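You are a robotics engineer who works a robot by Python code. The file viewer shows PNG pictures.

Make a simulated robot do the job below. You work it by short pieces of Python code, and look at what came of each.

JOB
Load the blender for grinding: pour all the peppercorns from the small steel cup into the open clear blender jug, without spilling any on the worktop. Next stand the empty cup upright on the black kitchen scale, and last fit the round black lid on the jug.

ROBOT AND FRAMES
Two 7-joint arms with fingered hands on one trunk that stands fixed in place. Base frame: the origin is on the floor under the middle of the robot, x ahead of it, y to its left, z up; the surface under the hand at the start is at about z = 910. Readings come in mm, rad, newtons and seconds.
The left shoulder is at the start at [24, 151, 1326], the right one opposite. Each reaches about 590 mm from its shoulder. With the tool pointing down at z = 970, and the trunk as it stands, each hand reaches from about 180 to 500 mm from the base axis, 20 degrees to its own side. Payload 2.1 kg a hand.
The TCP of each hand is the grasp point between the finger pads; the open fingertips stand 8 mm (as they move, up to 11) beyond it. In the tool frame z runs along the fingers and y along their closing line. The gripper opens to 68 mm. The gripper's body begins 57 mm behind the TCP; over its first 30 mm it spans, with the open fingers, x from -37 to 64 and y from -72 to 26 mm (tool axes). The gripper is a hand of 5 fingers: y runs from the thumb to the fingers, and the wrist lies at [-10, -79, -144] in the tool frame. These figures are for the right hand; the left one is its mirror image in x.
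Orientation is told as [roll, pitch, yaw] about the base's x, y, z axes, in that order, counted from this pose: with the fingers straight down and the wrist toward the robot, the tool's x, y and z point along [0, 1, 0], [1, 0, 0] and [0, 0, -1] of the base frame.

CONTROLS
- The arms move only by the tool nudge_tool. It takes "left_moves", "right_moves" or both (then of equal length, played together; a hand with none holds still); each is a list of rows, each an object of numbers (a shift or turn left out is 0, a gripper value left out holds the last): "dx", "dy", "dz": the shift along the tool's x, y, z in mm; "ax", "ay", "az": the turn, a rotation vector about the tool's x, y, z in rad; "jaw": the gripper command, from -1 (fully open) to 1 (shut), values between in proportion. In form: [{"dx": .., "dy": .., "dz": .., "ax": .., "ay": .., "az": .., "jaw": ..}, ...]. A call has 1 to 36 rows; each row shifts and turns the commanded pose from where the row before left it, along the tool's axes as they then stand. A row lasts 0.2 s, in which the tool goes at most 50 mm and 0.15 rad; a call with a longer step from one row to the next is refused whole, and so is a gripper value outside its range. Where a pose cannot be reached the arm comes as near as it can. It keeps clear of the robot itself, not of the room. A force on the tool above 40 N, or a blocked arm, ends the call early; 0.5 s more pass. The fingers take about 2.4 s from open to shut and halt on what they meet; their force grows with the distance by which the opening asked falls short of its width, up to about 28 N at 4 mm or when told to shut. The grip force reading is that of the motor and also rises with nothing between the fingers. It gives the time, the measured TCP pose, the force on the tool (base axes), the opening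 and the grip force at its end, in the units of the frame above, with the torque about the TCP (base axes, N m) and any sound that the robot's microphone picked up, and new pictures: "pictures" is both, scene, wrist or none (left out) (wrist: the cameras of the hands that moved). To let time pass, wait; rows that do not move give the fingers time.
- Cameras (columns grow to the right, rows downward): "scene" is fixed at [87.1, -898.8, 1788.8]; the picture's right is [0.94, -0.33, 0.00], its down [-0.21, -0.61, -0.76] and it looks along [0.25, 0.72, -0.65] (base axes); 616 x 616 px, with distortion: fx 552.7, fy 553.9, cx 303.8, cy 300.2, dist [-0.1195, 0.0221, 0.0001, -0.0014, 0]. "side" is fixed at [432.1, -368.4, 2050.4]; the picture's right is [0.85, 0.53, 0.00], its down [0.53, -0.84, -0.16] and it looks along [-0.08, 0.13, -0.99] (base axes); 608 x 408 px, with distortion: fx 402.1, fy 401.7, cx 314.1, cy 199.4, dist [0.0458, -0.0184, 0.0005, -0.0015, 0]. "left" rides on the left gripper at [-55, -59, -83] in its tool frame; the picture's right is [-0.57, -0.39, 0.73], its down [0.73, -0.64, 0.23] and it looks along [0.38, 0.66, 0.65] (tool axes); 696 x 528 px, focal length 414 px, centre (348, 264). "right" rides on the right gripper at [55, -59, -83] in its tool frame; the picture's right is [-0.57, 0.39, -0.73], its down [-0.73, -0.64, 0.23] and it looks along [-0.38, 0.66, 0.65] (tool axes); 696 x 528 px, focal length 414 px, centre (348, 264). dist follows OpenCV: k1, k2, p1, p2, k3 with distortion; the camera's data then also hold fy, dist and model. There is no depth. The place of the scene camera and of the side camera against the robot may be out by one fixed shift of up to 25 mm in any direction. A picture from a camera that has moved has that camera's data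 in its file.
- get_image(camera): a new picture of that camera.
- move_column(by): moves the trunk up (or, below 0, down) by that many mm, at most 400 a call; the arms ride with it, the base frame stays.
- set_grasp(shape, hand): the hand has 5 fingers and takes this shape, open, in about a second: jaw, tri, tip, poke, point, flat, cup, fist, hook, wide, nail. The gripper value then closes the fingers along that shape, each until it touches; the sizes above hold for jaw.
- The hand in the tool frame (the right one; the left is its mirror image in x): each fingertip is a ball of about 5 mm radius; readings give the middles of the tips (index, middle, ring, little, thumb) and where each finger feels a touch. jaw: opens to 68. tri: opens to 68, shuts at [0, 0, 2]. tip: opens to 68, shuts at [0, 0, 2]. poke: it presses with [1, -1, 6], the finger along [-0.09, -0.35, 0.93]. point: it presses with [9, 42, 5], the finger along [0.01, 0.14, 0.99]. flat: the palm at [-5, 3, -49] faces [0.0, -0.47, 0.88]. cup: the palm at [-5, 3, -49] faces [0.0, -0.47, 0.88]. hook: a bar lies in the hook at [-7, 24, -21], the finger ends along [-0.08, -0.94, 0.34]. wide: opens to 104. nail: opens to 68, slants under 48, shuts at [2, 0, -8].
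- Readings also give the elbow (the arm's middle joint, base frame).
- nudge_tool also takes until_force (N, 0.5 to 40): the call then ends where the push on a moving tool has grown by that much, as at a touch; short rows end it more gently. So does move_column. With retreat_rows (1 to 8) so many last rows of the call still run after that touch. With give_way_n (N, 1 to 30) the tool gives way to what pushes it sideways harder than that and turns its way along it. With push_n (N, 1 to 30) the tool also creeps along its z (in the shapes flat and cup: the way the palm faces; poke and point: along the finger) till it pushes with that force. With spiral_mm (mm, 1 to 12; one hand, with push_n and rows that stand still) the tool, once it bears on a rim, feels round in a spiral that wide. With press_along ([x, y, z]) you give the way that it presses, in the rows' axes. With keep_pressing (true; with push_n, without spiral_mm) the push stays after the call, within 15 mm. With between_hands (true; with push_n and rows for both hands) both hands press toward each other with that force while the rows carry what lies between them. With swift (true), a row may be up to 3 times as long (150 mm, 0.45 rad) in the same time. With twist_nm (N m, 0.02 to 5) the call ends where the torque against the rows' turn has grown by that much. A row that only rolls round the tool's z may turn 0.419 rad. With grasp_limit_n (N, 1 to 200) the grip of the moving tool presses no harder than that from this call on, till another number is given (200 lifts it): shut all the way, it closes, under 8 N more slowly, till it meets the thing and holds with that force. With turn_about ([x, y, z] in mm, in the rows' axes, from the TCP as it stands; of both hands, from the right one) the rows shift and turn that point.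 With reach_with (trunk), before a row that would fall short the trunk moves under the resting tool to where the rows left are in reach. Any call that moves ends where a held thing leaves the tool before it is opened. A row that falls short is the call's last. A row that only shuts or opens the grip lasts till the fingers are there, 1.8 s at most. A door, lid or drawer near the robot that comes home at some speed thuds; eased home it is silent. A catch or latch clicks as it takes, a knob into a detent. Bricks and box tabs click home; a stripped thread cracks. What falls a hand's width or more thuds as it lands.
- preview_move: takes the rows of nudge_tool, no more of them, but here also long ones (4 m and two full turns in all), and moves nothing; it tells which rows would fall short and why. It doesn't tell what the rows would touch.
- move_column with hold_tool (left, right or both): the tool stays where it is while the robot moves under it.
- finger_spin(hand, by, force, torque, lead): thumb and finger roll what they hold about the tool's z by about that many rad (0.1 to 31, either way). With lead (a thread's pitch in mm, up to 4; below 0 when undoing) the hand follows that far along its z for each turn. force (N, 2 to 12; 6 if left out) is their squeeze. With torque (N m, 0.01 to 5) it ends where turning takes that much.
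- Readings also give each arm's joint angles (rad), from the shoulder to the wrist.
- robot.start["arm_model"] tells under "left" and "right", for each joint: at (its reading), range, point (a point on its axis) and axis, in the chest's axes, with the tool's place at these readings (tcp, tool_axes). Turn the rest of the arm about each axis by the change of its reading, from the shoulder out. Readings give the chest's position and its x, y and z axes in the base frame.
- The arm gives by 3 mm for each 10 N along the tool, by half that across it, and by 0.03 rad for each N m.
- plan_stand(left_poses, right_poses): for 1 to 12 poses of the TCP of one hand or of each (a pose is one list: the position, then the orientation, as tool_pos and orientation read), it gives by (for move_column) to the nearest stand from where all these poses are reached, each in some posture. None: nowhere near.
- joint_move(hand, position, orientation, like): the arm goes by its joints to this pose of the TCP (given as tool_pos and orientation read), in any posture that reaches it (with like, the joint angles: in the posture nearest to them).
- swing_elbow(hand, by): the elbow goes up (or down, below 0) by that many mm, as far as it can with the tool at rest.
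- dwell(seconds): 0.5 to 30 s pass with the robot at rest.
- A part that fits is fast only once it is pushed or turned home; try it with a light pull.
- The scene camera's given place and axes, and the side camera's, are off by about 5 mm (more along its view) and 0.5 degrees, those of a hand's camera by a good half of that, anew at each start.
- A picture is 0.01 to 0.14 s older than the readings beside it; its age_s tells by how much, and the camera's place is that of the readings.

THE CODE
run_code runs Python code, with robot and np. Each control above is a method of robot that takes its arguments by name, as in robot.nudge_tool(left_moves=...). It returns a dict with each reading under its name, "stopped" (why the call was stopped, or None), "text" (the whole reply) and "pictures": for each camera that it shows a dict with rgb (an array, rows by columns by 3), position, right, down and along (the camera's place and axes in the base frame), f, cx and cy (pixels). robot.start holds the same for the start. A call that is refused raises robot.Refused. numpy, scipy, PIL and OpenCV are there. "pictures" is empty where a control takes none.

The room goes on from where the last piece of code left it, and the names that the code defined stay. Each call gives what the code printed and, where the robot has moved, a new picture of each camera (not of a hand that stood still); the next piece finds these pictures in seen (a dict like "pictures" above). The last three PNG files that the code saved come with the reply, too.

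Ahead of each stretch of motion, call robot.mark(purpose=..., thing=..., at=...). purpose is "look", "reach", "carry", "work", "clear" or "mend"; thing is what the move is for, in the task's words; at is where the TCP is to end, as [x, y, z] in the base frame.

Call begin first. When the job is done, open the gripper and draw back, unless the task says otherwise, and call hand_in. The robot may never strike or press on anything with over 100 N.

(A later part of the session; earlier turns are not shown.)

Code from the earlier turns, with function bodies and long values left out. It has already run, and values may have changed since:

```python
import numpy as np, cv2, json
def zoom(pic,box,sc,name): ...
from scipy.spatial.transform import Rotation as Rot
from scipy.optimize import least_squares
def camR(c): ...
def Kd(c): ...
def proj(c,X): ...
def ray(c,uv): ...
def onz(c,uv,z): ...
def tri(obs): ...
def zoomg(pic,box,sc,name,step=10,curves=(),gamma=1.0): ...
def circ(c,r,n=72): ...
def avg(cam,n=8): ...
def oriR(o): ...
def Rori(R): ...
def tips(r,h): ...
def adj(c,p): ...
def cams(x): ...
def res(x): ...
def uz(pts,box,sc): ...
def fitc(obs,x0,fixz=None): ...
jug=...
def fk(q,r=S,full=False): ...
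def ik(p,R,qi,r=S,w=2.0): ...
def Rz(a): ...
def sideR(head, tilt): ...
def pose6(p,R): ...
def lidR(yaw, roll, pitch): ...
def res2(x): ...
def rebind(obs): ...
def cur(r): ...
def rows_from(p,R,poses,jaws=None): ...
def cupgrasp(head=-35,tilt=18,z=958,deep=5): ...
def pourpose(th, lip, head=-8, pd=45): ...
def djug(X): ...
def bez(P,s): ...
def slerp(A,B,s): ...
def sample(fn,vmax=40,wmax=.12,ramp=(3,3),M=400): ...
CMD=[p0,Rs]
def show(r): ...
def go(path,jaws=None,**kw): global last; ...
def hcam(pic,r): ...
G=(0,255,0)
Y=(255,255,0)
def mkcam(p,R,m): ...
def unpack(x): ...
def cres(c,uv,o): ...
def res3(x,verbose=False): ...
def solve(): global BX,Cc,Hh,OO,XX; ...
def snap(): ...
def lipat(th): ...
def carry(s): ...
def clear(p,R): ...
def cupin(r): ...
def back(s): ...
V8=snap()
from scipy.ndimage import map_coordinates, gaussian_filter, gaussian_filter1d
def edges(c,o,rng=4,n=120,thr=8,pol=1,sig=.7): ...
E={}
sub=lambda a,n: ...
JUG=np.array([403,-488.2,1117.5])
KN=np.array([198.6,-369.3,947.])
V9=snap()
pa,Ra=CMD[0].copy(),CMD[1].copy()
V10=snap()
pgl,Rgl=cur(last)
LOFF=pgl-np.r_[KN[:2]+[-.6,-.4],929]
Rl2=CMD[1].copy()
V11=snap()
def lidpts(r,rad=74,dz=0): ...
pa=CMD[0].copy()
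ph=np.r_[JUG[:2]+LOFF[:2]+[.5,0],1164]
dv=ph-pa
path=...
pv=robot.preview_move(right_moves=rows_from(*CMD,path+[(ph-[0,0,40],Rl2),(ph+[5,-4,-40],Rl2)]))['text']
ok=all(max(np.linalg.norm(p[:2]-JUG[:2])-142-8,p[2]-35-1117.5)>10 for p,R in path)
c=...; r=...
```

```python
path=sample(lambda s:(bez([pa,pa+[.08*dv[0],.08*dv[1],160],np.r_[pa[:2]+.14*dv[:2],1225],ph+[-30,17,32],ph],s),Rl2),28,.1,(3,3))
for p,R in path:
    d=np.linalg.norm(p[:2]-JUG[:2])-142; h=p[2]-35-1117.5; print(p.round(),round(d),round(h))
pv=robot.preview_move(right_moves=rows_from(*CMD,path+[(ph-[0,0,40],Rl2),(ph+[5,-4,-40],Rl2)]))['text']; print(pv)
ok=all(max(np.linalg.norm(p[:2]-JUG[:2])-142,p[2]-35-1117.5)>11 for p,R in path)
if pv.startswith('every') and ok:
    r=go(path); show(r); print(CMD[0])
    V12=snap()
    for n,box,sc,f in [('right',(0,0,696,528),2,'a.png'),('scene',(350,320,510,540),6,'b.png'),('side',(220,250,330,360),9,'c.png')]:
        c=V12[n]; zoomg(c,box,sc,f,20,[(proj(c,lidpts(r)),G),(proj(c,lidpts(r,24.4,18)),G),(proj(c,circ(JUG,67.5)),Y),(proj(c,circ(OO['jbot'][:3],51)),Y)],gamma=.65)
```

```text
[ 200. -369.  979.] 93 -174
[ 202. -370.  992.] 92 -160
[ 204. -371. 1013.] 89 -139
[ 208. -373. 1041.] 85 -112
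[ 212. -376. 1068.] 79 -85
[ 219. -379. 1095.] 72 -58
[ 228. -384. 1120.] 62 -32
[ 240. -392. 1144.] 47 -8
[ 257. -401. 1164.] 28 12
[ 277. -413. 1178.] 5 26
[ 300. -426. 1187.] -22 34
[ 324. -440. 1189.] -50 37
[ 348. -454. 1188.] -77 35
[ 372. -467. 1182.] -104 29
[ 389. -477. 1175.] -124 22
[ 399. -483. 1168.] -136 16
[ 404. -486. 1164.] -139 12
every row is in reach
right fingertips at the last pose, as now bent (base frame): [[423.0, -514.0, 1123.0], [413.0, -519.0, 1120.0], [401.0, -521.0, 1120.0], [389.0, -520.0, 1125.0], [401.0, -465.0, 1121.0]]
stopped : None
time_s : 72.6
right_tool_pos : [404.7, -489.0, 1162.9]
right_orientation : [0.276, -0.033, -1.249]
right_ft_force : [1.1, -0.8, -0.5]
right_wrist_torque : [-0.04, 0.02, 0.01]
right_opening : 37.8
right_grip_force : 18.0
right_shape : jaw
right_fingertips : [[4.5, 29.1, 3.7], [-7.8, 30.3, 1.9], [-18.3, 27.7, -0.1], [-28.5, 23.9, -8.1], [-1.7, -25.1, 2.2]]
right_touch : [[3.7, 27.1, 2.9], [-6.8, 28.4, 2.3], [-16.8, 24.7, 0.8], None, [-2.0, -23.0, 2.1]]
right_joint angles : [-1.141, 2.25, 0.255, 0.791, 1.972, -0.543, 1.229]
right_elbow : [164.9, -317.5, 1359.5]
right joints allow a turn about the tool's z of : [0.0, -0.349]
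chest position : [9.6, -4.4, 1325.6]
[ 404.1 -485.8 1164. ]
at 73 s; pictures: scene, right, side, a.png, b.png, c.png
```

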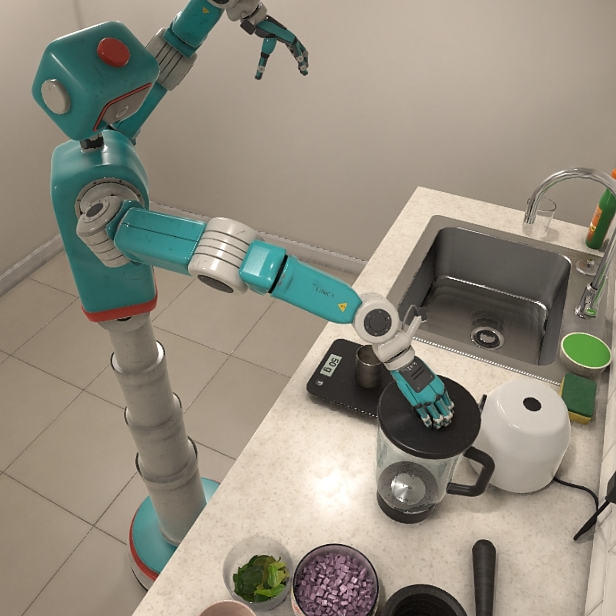

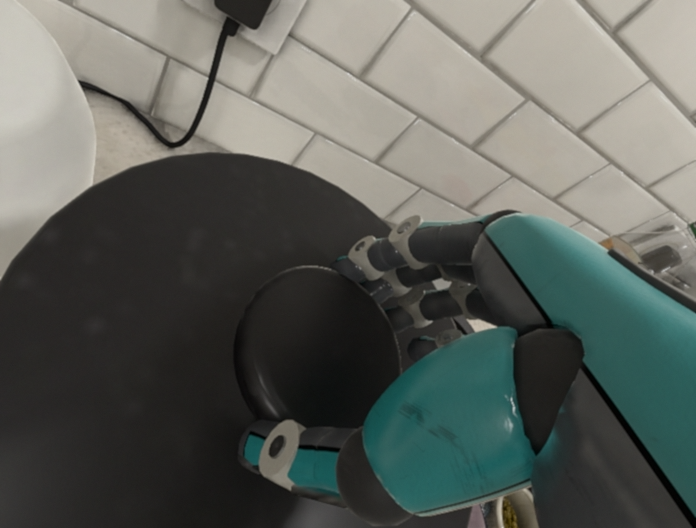

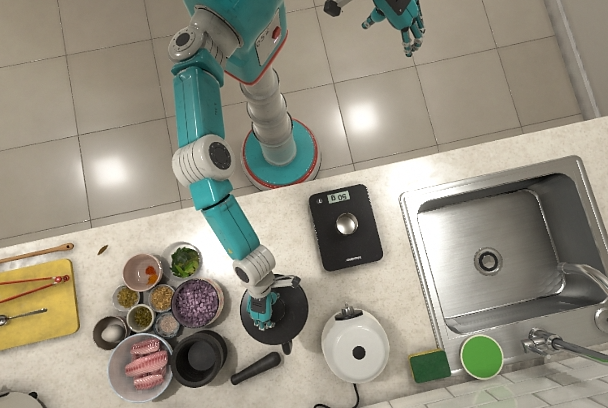

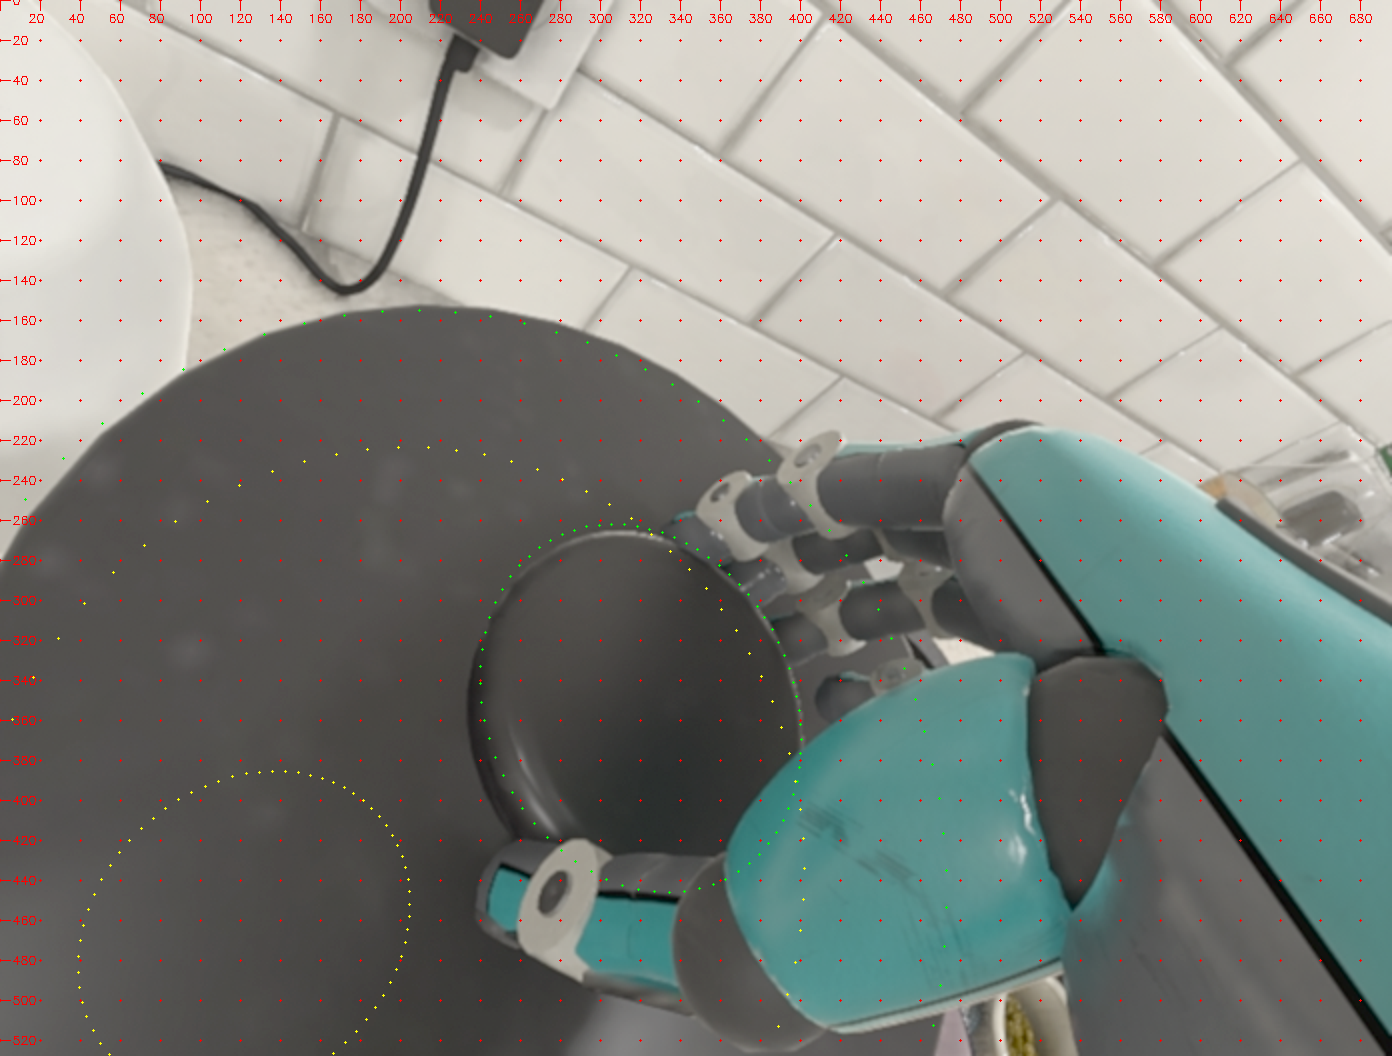

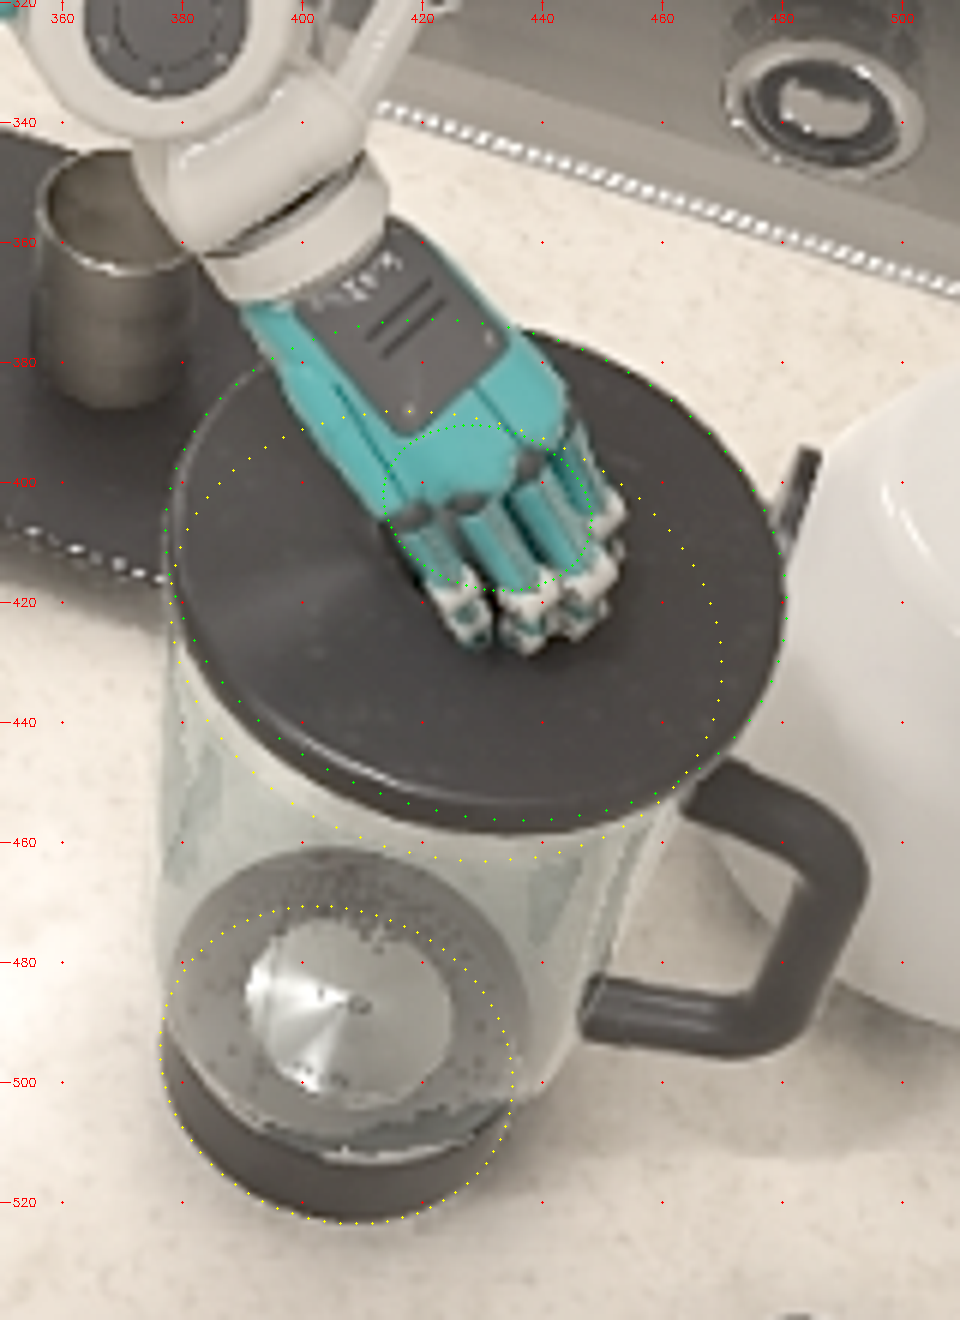

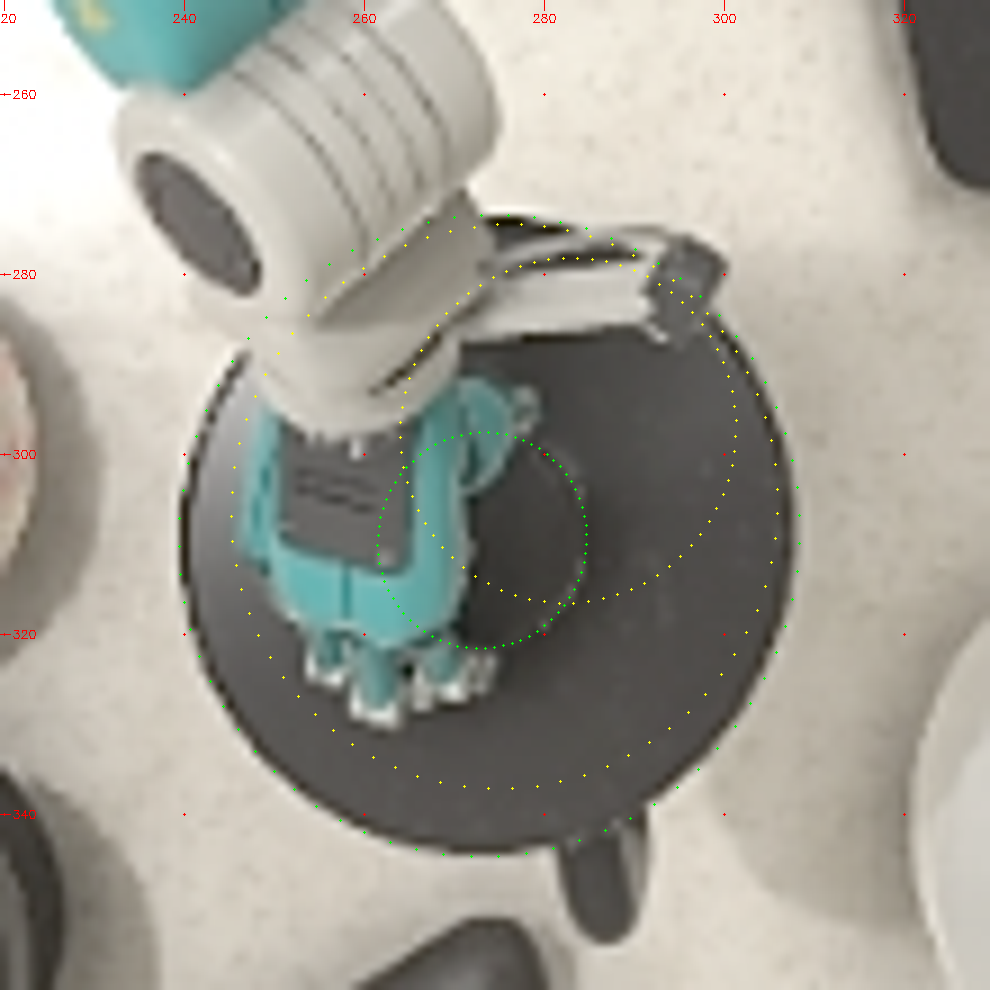

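```python
from scipy.spatial import ConvexHull
def lidmodel(sh): # radius, top height, bottom height (rel. 929 level)
    return np.concatenate([circ((0,0,sh[1]),sh[0],96),circ((0,0,sh[2]),sh[0],96)])
def sil(c,X,uv):
    h=ConvexHull(proj(c,X)); return (np.c_[uv,np.ones(len(uv))]@h.equations.T).max(1)
def lid_edges(c,o,rng):
    e=edges(c,o,rng,thr=14); g=c['rgb'].astype(float); cen=proj(c,o[:3])[0]
    n=(e-cen); n/=np.linalg.norm(n,axis=1)[:,None]; k=[]
    for p,m in zip(e,n):
        a=np.clip((p-3*m).round().astype(int),0,[g.shape[1]-1,g.shape[0]-1]); b=np.clip((p+3*m).round().astype(int),0,[g.shape[1]-1,g.shape[0]-1])
        A=g[a[1],a[0]];B=g[b[1],b[0]]
        k.append(A.mean()<95 and abs(A[1]-A[0])<10 and B.mean()>130 and B[0]>=B[1]-6)
    return e[np.array(k)]
o8=np.r_[KN[:2],929,74]
V8c={'scene':dict(Cc['scene'],rgb=V8['scene']['rgb']),'side':dict(Cc['side'],rgb=V8['side']['rgb'])}
ob=[(V8c['scene'],lid_edges(V8c['scene'],o8,4),.4),(V8c['side'],lid_edges(V8c['side'],o8,3),.4),(V9['right'],lid_edges(V9['right'],o8,9),1.2),(V10['right'],lid_edges(V10['right'],o8,9),1.2)]
f=lambda x:np.concatenate([sil(c,lidmodel(x[2:])+np.r_[x[:2],929],uv)/s for c,uv,s in ob])
s=least_squares(f,[*KN[:2],73.5,2,-6],loss='soft_l1'); print(s.x,np.std(s.fun),[len(o[1]) for o in ob]); SH=s.x[2:]
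def fitlid(V,c0,use=('scene','side','right')):
    o=np.r_[c0,74]; ob=[(V[n],lid_edges(V[n],o,rg),sg) for n,rg,sg in [('scene',4.5,.4),('side',3,.4),('right',10,1.2)] if n in use]
    f=lambda x:np.concatenate([sil(c,lidmodel(SH)@Rot.from_rotvec([x[3],x[4],0],degrees=True).as_matrix().T+x[:3],uv)/s for c,uv,s in ob])
    s=least_squares(f,[*c0,0,0],loss='soft_l1'); print('lid',s.x,np.std(s.fun).round(2),[len(o[1]) for o in ob]); return s.x
fitlid(V9,o8[:3]);fitlid(V10,o8[:3])
for V in (V11,V12):
    c0=lidpts(V['r']).mean(0); print(c0); fitlid(V,c0); fitlid(V,c0,('scene','side'))
print(fitc([(Cc['side'],E['jd'])],[403,-488,1117.5,68],fixz=1117.5)[0], fitc([(Cc['scene'],jug[0][1])],[403,-488,1117.5,68],fixz=1117.5)[0])
```

```text
[ 198.119 -370.017   73.376    1.927   -3.889] 1.0019658381876728 [71, 74, 44, 41]
lid [ 198.449 -369.899  929.362    0.359    0.444] 0.89 [71, 89, 44]
lid [ 198.14  -370.849  929.227    0.015    0.862] 0.56 [72, 89, 41]
[ 198.249 -371.454  955.591]
lid [ 197.635 -371.495  955.772   -0.507   -1.208] 0.96 [74, 89, 42]
lid [ 197.832 -371.291  954.737    0.979   -1.512] 0.63 [74, 89]
[ 404.109 -491.335 1148.289]
lid [ 403.41  -492.045 1147.044   -0.249   -2.2  ] 1.03 [65, 77, 36]
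lid [ 403.707 -491.843 1147.009    0.636   -2.098] 0.85 [65, 77]
[ 402.864 -487.657 1117.5     68.365] [ 402.553 -488.01  1117.5     67.676]
at 73 s; pictures: none, as the robot has not moved
```

```python
def hp(V):
    g=V['right']['rgb'].astype(float).mean(2); return gaussian_filter(g,3)-gaussian_filter(g,10)
def peak(g,uv,w=7):
    u,v=np.round(uv).astype(int); s=g[v-w:v+w+1,u-w:u+w+1]; m=np.clip(s-.6*s.max(),0,None); yy,xx=np.mgrid[-w:w+1,-w:w+1]
    return np.array([u+(m*xx).sum()/m.sum(),v+(m*yy).sum()/m.sum()])
sp0=[(93,316),(52,228),(198,231),(230,242),(130,398),(25,270),(90,247)]
g10=hp(V10); sp=np.array([peak(g10,peak(g10,np.array(u))) for u in sp0])
c0=np.array([198.1,-370.6,929])
X=onz(V10['right'],sp,933)
for i in range(3):
    rr=np.linalg.norm(X[:,:2]-c0[:2],axis=1); X=np.array([onz(V10['right'],u,z)[0] for u,z in zip(sp,np.interp(rr,[24,72],[936.5,931]))])
e10=lid_edges(V10['right'],np.r_[c0,74],9); oe=fitc([(V10['right'],e10)],[*c0,74],fixz=931)[0]
def ridge(V,o):
    c=V['right']; g=gaussian_filter(c['rgb'].astype(float).mean(2),.7); a=proj(c,circ(o,24.4,90)); cen=proj(c,o)[0]; out=[]
    for p in a:
        if p[1]<275 and 275<p[0]<325 or (p[0]>392 and 340<p[1]<368):
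            m=(p-cen)/np.linalg.norm(p-cen); q=p+np.arange(-7,4,.1)[:,None]*m; out.append(q[map_coordinates(g,q[:,::-1].T,order=3).argmax()])
    return np.array(out)
k10=ridge(V10,c0+[0,0,18]); kk=least_squares(lambda x:cres(V10['right'],k10,np.r_[x,946.5,24]),c0[:2]).x
def rel(V):
    c=V['right']; c1=lidpts(V['r']).mean(0); g=hp(V); s1=np.array([peak(g,peak(g,u+[0,5])) for u in sp]); e=lid_edges(c,np.r_[c1,74],10); k=ridge(V,c1+[0,0,18])
    def f(x):
        Tf=lambda P:(P-c0)@Rot.from_rotvec(x[3:],degrees=True).as_matrix().T+x[:3]
        return np.r_[(proj(c,Tf(X))-s1).ravel()/1.0,sil(c,Tf(circ(oe[:3],oe[3],200)),e)/1.0,sil(c,Tf(circ(np.r_[kk,946.5],24,200)),k)/.6]
    s=least_squares(f,[*c1,0,0,0],loss='soft_l1'); print(s.x,np.std(s.fun),(s1-sp).round(1).tolist()); return s.x
rel(V11);rel(V12)
```

```text
[ 198.21  -372.858  955.171   -0.141   -1.554    1.87 ] 2.2290376675769528 [[1.6, 6.8], [-4.1, 4.1], [-1.1, 3.2], [-0.3, 0.8], [4.9, 7.0], [-2.4, 7.0], [-1.0, 4.8]]
[ 403.872 -492.65  1147.783   -0.275   -1.318    1.816] 0.7130238125359077 [[1.1, 8.4], [-1.6, 2.8], [-1.4, 3.5], [-0.5, 1.9], [4.4, 8.3], [-2.7, 9.0], [-1.6, 6.4]]
at 73 s; pictures: none, as the robot has not moved
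```

```python
pa,Ra=CMD[0].copy(),CMD[1].copy()
Rl3=Rot.from_rotvec([.15,1.6,0],degrees=True).as_matrix()@Ra
p1=pa+[-.4,3.8,-5]
path=[(pa+s*(p1-pa),slerp(Ra,Rl3,s)) for s in (.55,1)]
pv=robot.preview_move(right_moves=rows_from(*CMD,path+[(p1-[0,0,d],Rl3) for d in (10,20,30,40)]))['text']; print(pv)
assert pv.startswith('every')
r=go(path); show(r); print(CMD[0],Rori(CMD[1]))
V13=snap(); c1=lidpts(r).mean(0); fitlid(V13,c1); fitlid(V13,c1,('scene','side')); rel(V13)
```

```text
right hand would fall short: row 3, 4, 5, 6 (row 3: joint 1 at its end (1 is at the shoulder); short by 7.0 mm and 0.0 rad; another posture of the arm reaches the last pose; with reach_with the robot looks for a place from which the rows are in reach)
right fingertips at the last pose, as now bent (base frame): [[418.0, -507.0, 1117.0], [407.0, -511.0, 1116.0], [396.0, -512.0, 1115.0], [384.0, -513.0, 1120.0], [396.0, -457.0, 1116.0]]
Traceback (most recent call last):
  File "code34", line 7, in <module>
    assert pv.startswith('every')
           ~~~~~~~~~~~~~^^^^^^^^^
AssertionError
at 73 s; pictures: scene, side
```

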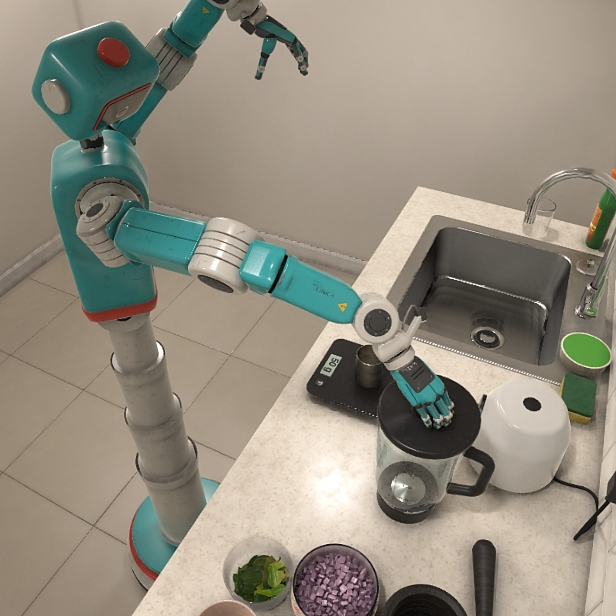

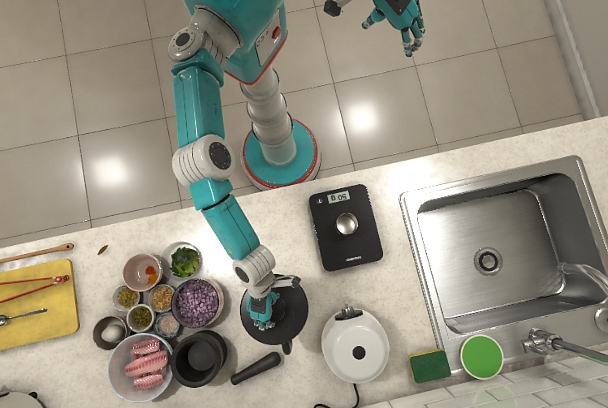

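```python
r=robot.move_column(by=-60,hold_tool='right'); last=r; show(r)
CMD[:]=cur(r)
V13=snap(); c1=lidpts(r).mean(0); print(c1); fitlid(V13,c1); fitlid(V13,c1,('scene','side')); rel(V13)
pv=robot.preview_move(right_moves=[{'dx':0}]); print(pv['text']); print(tips(r,'right'))
pv=robot.preview_move(right_moves=rows_from(*CMD,[(np.array([404.3,-485,1158-d]),Rl3) for d in (0,10,20,30,40)]))['text']; print(pv)
```

```text
stopped : None
time_s : 74.3
right_tool_pos : [405.6, -487.1, 1163.4]
right_orientation : [0.276, -0.033, -1.249]
right_ft_force : [-0.3, -0.4, 0.0]
right_wrist_torque : [-0.02, 0.02, 0.01]
right_opening : 37.8
right_grip_force : 18.2
right_shape : jaw
right_fingertips : [[4.5, 29.1, 3.7], [-7.3, 30.6, 1.6], [-18.3, 27.7, -0.1], [-28.5, 23.9, -8.1], [0.9, -25.8, 2.5]]
right_touch : [[3.9, 26.4, 3.4], [-7.5, 28.1, 2.2], [-16.9, 24.5, 1.2], None, [0.2, -23.4, 1.5]]
right_joint angles : [-0.899, 2.246, 0.227, 0.829, 1.955, -0.703, 1.15]
right_elbow : [153.4, -318.1, 1333.9]
chest position : [11.6, -4.7, 1266.2]
[ 405.009 -489.435 1148.789]
lid [ 404.351 -490.445 1148.147    0.558   -2.479] 0.98 [68, 77, 35]
lid [ 404.299 -490.462 1148.166    1.053   -2.172] 1.02 [68, 77]
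[ 405.364 -490.414 1148.549    0.039   -1.383    0.732] 0.5418662932082866 [[-0.1, 1.5], [-3.4, -0.7], [-1.1, 1.5], [0.1, -0.8], [1.1, 1.9], [-2.1, 0.7], [-1.0, -0.1]]
every row is in reach
right fingertips at the last pose, as now bent (base frame): [[417.0, -511.0, 1162.0], [407.0, -516.0, 1160.0], [395.0, -517.0, 1159.0], [383.0, -517.0, 1164.0], [396.0, -462.0, 1160.0]]
[[ 419.887 -513.076 1162.028]
 [ 409.06  -518.307 1160.883]
 [ 397.678 -519.094 1159.426]
 [ 385.047 -519.131 1164.215]
 [ 398.935 -462.216 1160.39 ]]
every row is in reach
right fingertips at the last pose, as now bent (base frame): [[416.0, -510.0, 1116.0], [406.0, -514.0, 1115.0], [394.0, -515.0, 1114.0], [382.0, -516.0, 1119.0], [395.0, -460.0, 1115.0]]
at 74 s; pictures: scene, left, side
```

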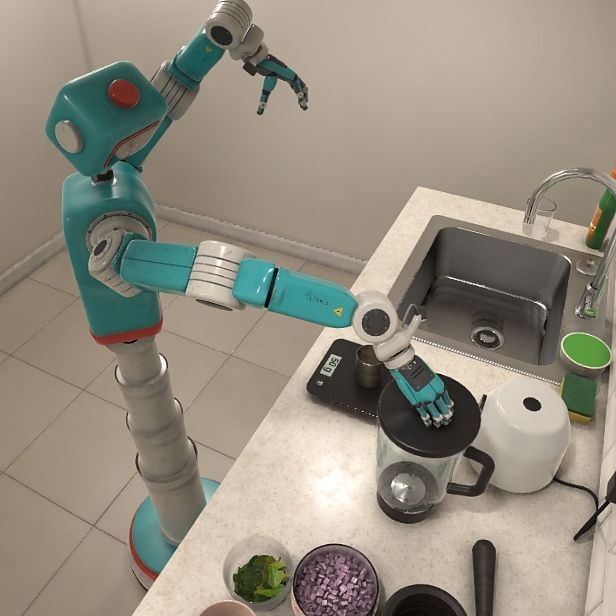

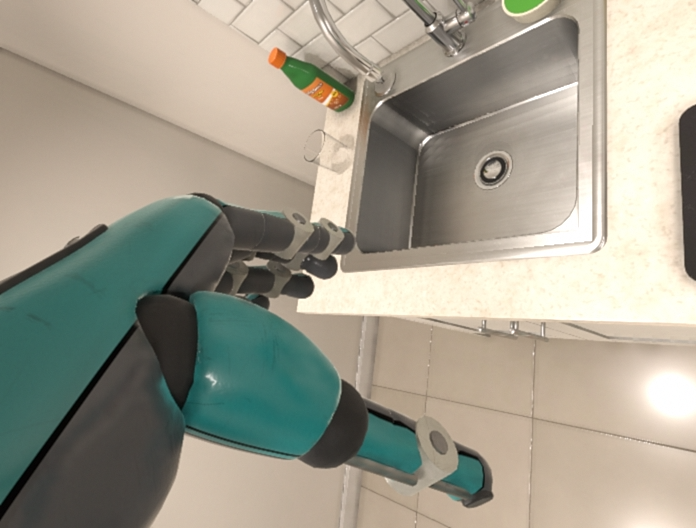

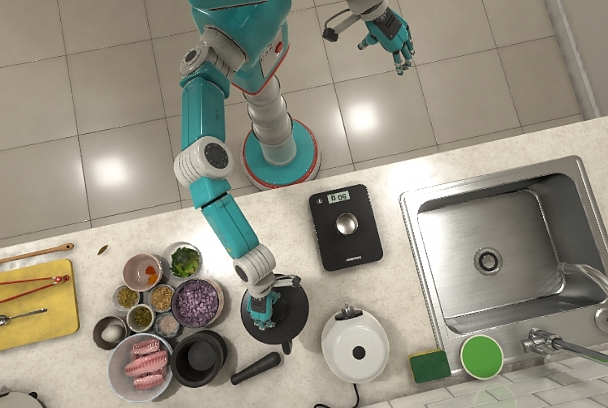

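```python
pa,Ra=CMD[0].copy(),CMD[1].copy()
Rl3=Rot.from_rotvec([-.2,1.8,0],degrees=True).as_matrix()@Ra
p1=pa+[-1.0,2.1,-6]
path=[(pa+s*(p1-pa),slerp(Ra,Rl3,s)) for s in (.55,1)]
r=go(path); show(r); print(CMD[0],Rori(CMD[1]))
V14=snap(); c1=lidpts(r).mean(0); print(c1); fitlid(V14,c1); fitlid(V14,c1,('scene','side')); rel(V14)
```

```text
stopped : None
time_s : 75.7
right_tool_pos : [401.3, -483.3, 1157.3]
right_orientation : [0.246, -0.027, -1.248]
right_ft_force : [0.4, 0.2, -1.1]
right_wrist_torque : [-0.01, 0.03, 0.03]
right_opening : 38.2
right_grip_force : 18.1
right_shape : jaw
right_fingertips : [[4.5, 29.1, 3.7], [-7.3, 30.6, 1.6], [-18.3, 27.7, -0.1], [-28.5, 23.9, -8.1], [-1.2, -24.8, 1.5]]
right_touch : [[3.8, 26.8, 2.2], [-7.0, 28.0, 2.7], [-16.9, 25.0, 1.9], None, [-2.5, -22.9, 2.1]]
right_joint angles : [-0.88, 2.253, 0.192, 0.878, 1.925, -0.705, 1.192]
right_elbow : [153.4, -314.5, 1333.9]
right joints allow a turn about the tool's z of : [0.349, -0.873]
chest position : [11.5, -4.6, 1266.1]
[ 404.6 -485.  1157.4] [ 0.245 -0.026 -1.248]
[ 400.267 -485.691 1142.723]
lid [ 399.455 -487.012 1141.887   -0.017   -0.281] 1.42 [62, 75, 35]
lid [ 399.654 -486.94  1141.853    0.245   -0.5  ] 1.49 [62, 75]
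[ 400.004 -486.967 1142.282   -0.491    0.414    2.413] 1.217356536982096 [[0.4, 10.9], [-1.0, 1.9], [-2.6, 4.7], [-1.6, 2.5], [4.9, 10.8], [-4.7, 11.8], [-3.2, 8.5]]
at 76 s; pictures: scene, right, side
```

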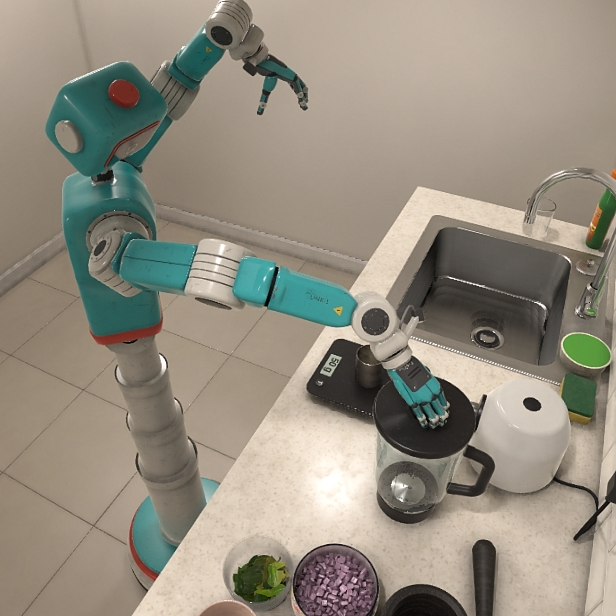

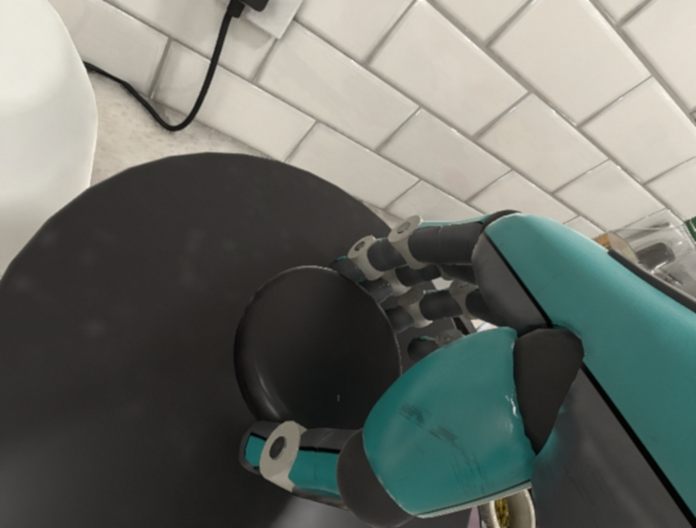

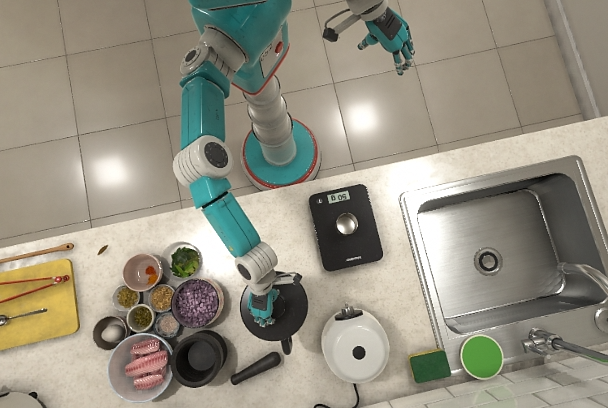

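```python
pa,Ra=CMD[0].copy(),CMD[1].copy()
d=np.array([2.7,-1.1,0])
path=[(pa+d*.8-[0,0,.5],Ra)]+[(pa+d-[0,0,z],Ra) for z in np.arange(1.5,26,1.5)]
robot.mark(purpose='work',thing='fit the round black lid on the jug',at=[404.,-485.,1137.])
r=go(path,until_force=4); show(r)
V15=snap(); c1=lidpts(r).mean(0); print(c1); fitlid(V15,c1); fitlid(V15,c1,('scene','side')); rel(V15)
def views(V,r):
    for n,box,sc,f in [('scene',(350,320,510,540),6,'b.png'),('side',(220,250,330,360),9,'c.png')]:
        c=V[n]; zoomg(c,box,sc,f,20,[(proj(c,circ(JUG,67.5)),Y),(proj(c,circ(OO['jbot'][:3],51)),Y)],gamma=.65)
views(V15,r)
```

```text
stopped : stopped in row 17 (right hand): the force on the tool changed by as much as was asked; the commanded pose now lies on the row's line, as far along as the tool got
time_s : 79.7
right_tool_pos : [404.5, -486.1, 1136.5]
right_orientation : [0.244, -0.029, -1.246]
right_ft_force : [0.5, -0.4, 1.6]
right_wrist_torque : [-0.06, 0.0, 0.03]
right_opening : 37.5
right_grip_force : 18.2
right_shape : jaw
right_fingertips : [[2.9, 28.7, 2.7], [-7.3, 30.6, 1.6], [-18.3, 27.7, -0.1], [-28.5, 23.9, -8.1], [-0.2, -25.0, 2.5]]
right_touch : [[3.3, 27.2, 3.2], [-6.9, 27.9, 2.2], [-18.3, 26.2, 1.1], None, [-1.3, -22.5, 2.1]]
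right_joint angles : [-0.99, 2.253, 0.234, 0.824, 1.948, -0.66, 1.187]
right_elbow : [162.4, -316.5, 1318.1]
right joints allow a turn about the tool's z of : [0.175, -0.698]
chest position : [11.5, -4.3, 1266.1]
[ 403.453 -488.53  1121.93 ]
lid [ 403.131 -489.116 1122.027    0.02    -0.125] 1.37 [49, 72, 31]
lid [ 403.54  -489.001 1121.951    0.416   -0.838] 1.16 [49, 72]
[ 403.611 -489.651 1121.821   -0.38     0.11     1.243] 0.5821714009809403 [[0.9, 2.9], [-3.7, 0.9], [-0.4, 1.6], [1.1, -0.4], [2.9, 4.0], [-2.1, 2.0], [-0.4, 0.9]]
at 80 s; pictures: scene, right, side, b.png, c.png
```

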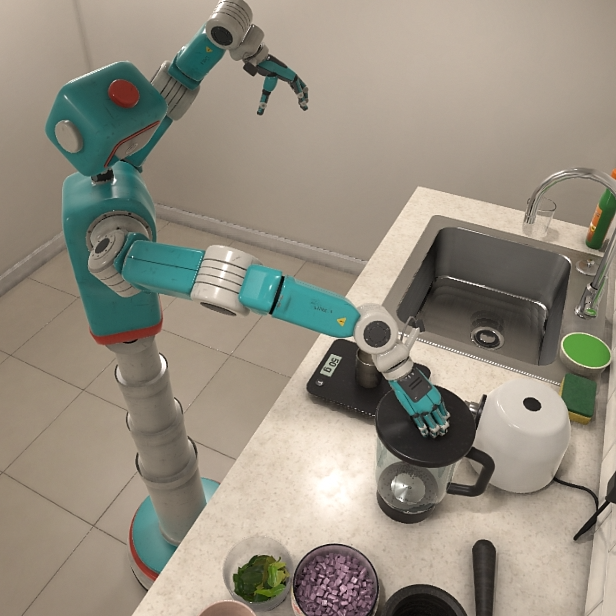

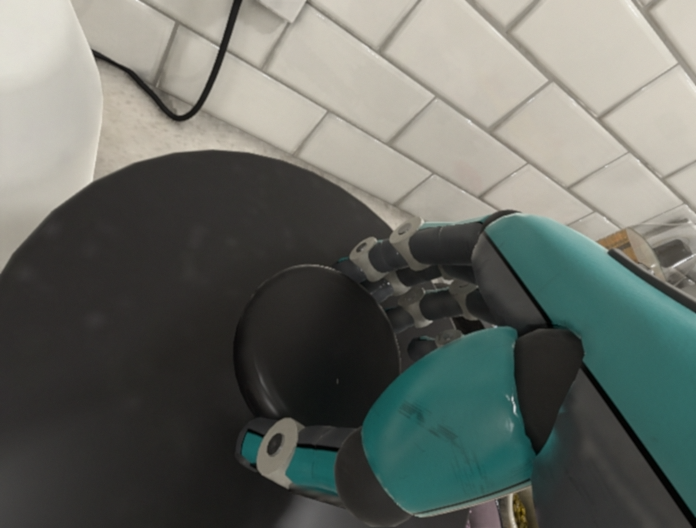

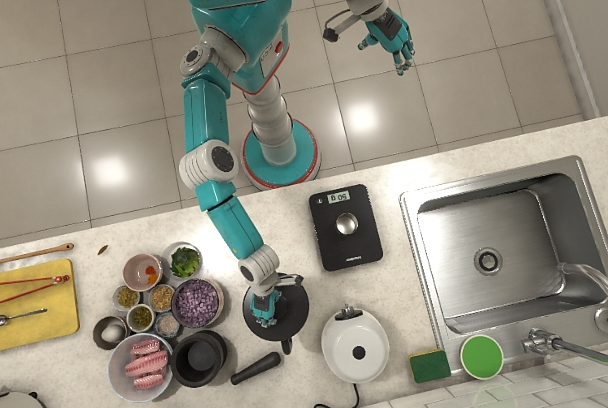

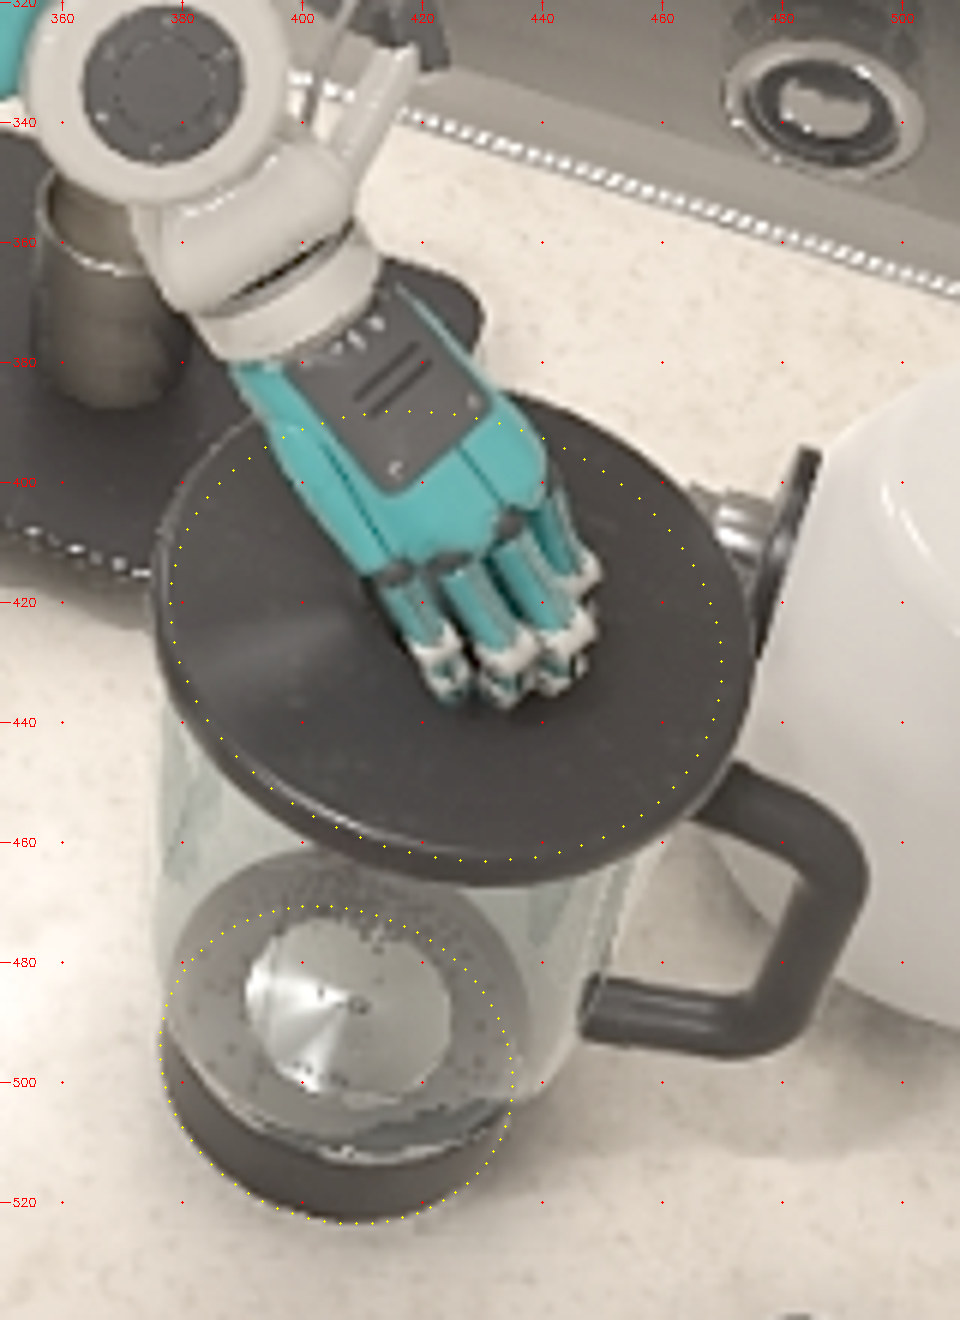

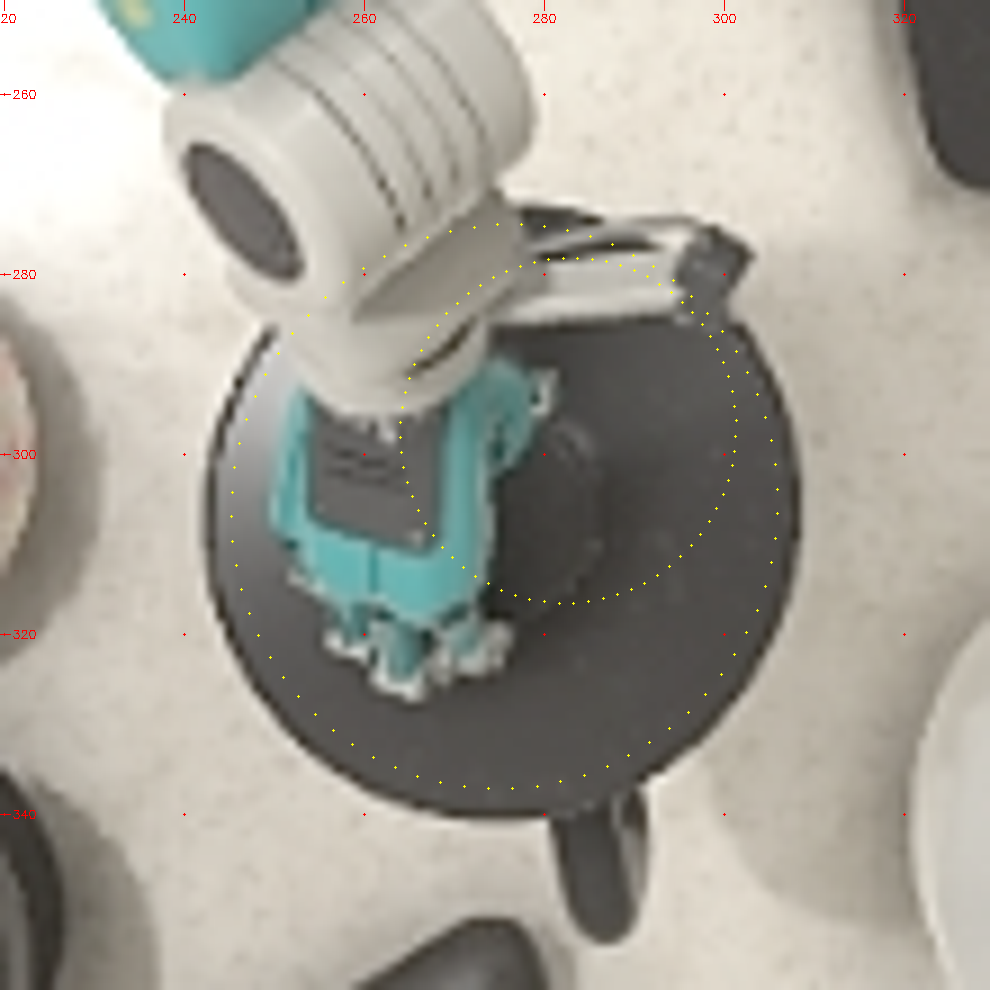

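```python
pa,Ra=CMD[0].copy(),CMD[1].copy()
r=go([(pa,Ra)]*6,push_n=20,press_along=[float(v) for v in Ra.T@np.array([0,0,-1.])]); CMD[:]=cur(r)
print('\n'.join(l for l in r['text'].split('\n') if not l.startswith('left')))
V16=snap(); c1=lidpts(r).mean(0); print(c1); fitlid(V16,c1); fitlid(V16,c1,('scene','side')); views(V16,r)
```

```text
time_s: 81.0
right_tool_pos: [404.6, -484.7, 1135.8]
right_orientation: [0.25, -0.035, -1.242]
right_ft_force: [0.8, -3.5, 18.4]
right_mean force: [1.41, -2.9, 15.03]
right_wrist_torque: [-0.03, 0.08, 0.08]
right_opening: 38.9
right_grip_force: 18.2
right_shape: jaw
right_fingertips: [[5.3, 30.0, 3.0], [-7.0, 31.9, 1.8], [-17.4, 27.3, -1.1], [-28.5, 23.9, -8.1], [1.0, -23.9, 2.4]]
right_touch: [[4.4, 28.2, 2.3], [-6.9, 30.3, 3.8], [-17.8, 28.2, 2.5], -, [-1.4, -23.5, 3.9]]
right_joint angles: [-1.011, 2.253, 0.246, 0.81, 1.953, -0.653, 1.18]
right_elbow: [161.1, -317.7, 1318.6]
right joints allow a turn about the tool's z of: [0.175, -0.524]
trunk travel left (down, up): [-505.0, 399.0]
chest position: [7.9, 0.0, 1265.7]
chest axes: [[0.9995, 0.0, -0.0331], [0.0001, 1.0, 0.0005], [0.0331, -0.0005, 0.9995]]
[ 403.674 -487.189 1121.232]
lid [ 403.409 -488.426 1121.7     -0.617   -1.427] 1.23 [51, 75, 34]
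lid [ 403.26  -488.556 1121.686    0.251   -0.924] 1.38 [51, 75]
at 81 s; pictures: scene, side, b.png, c.png
```

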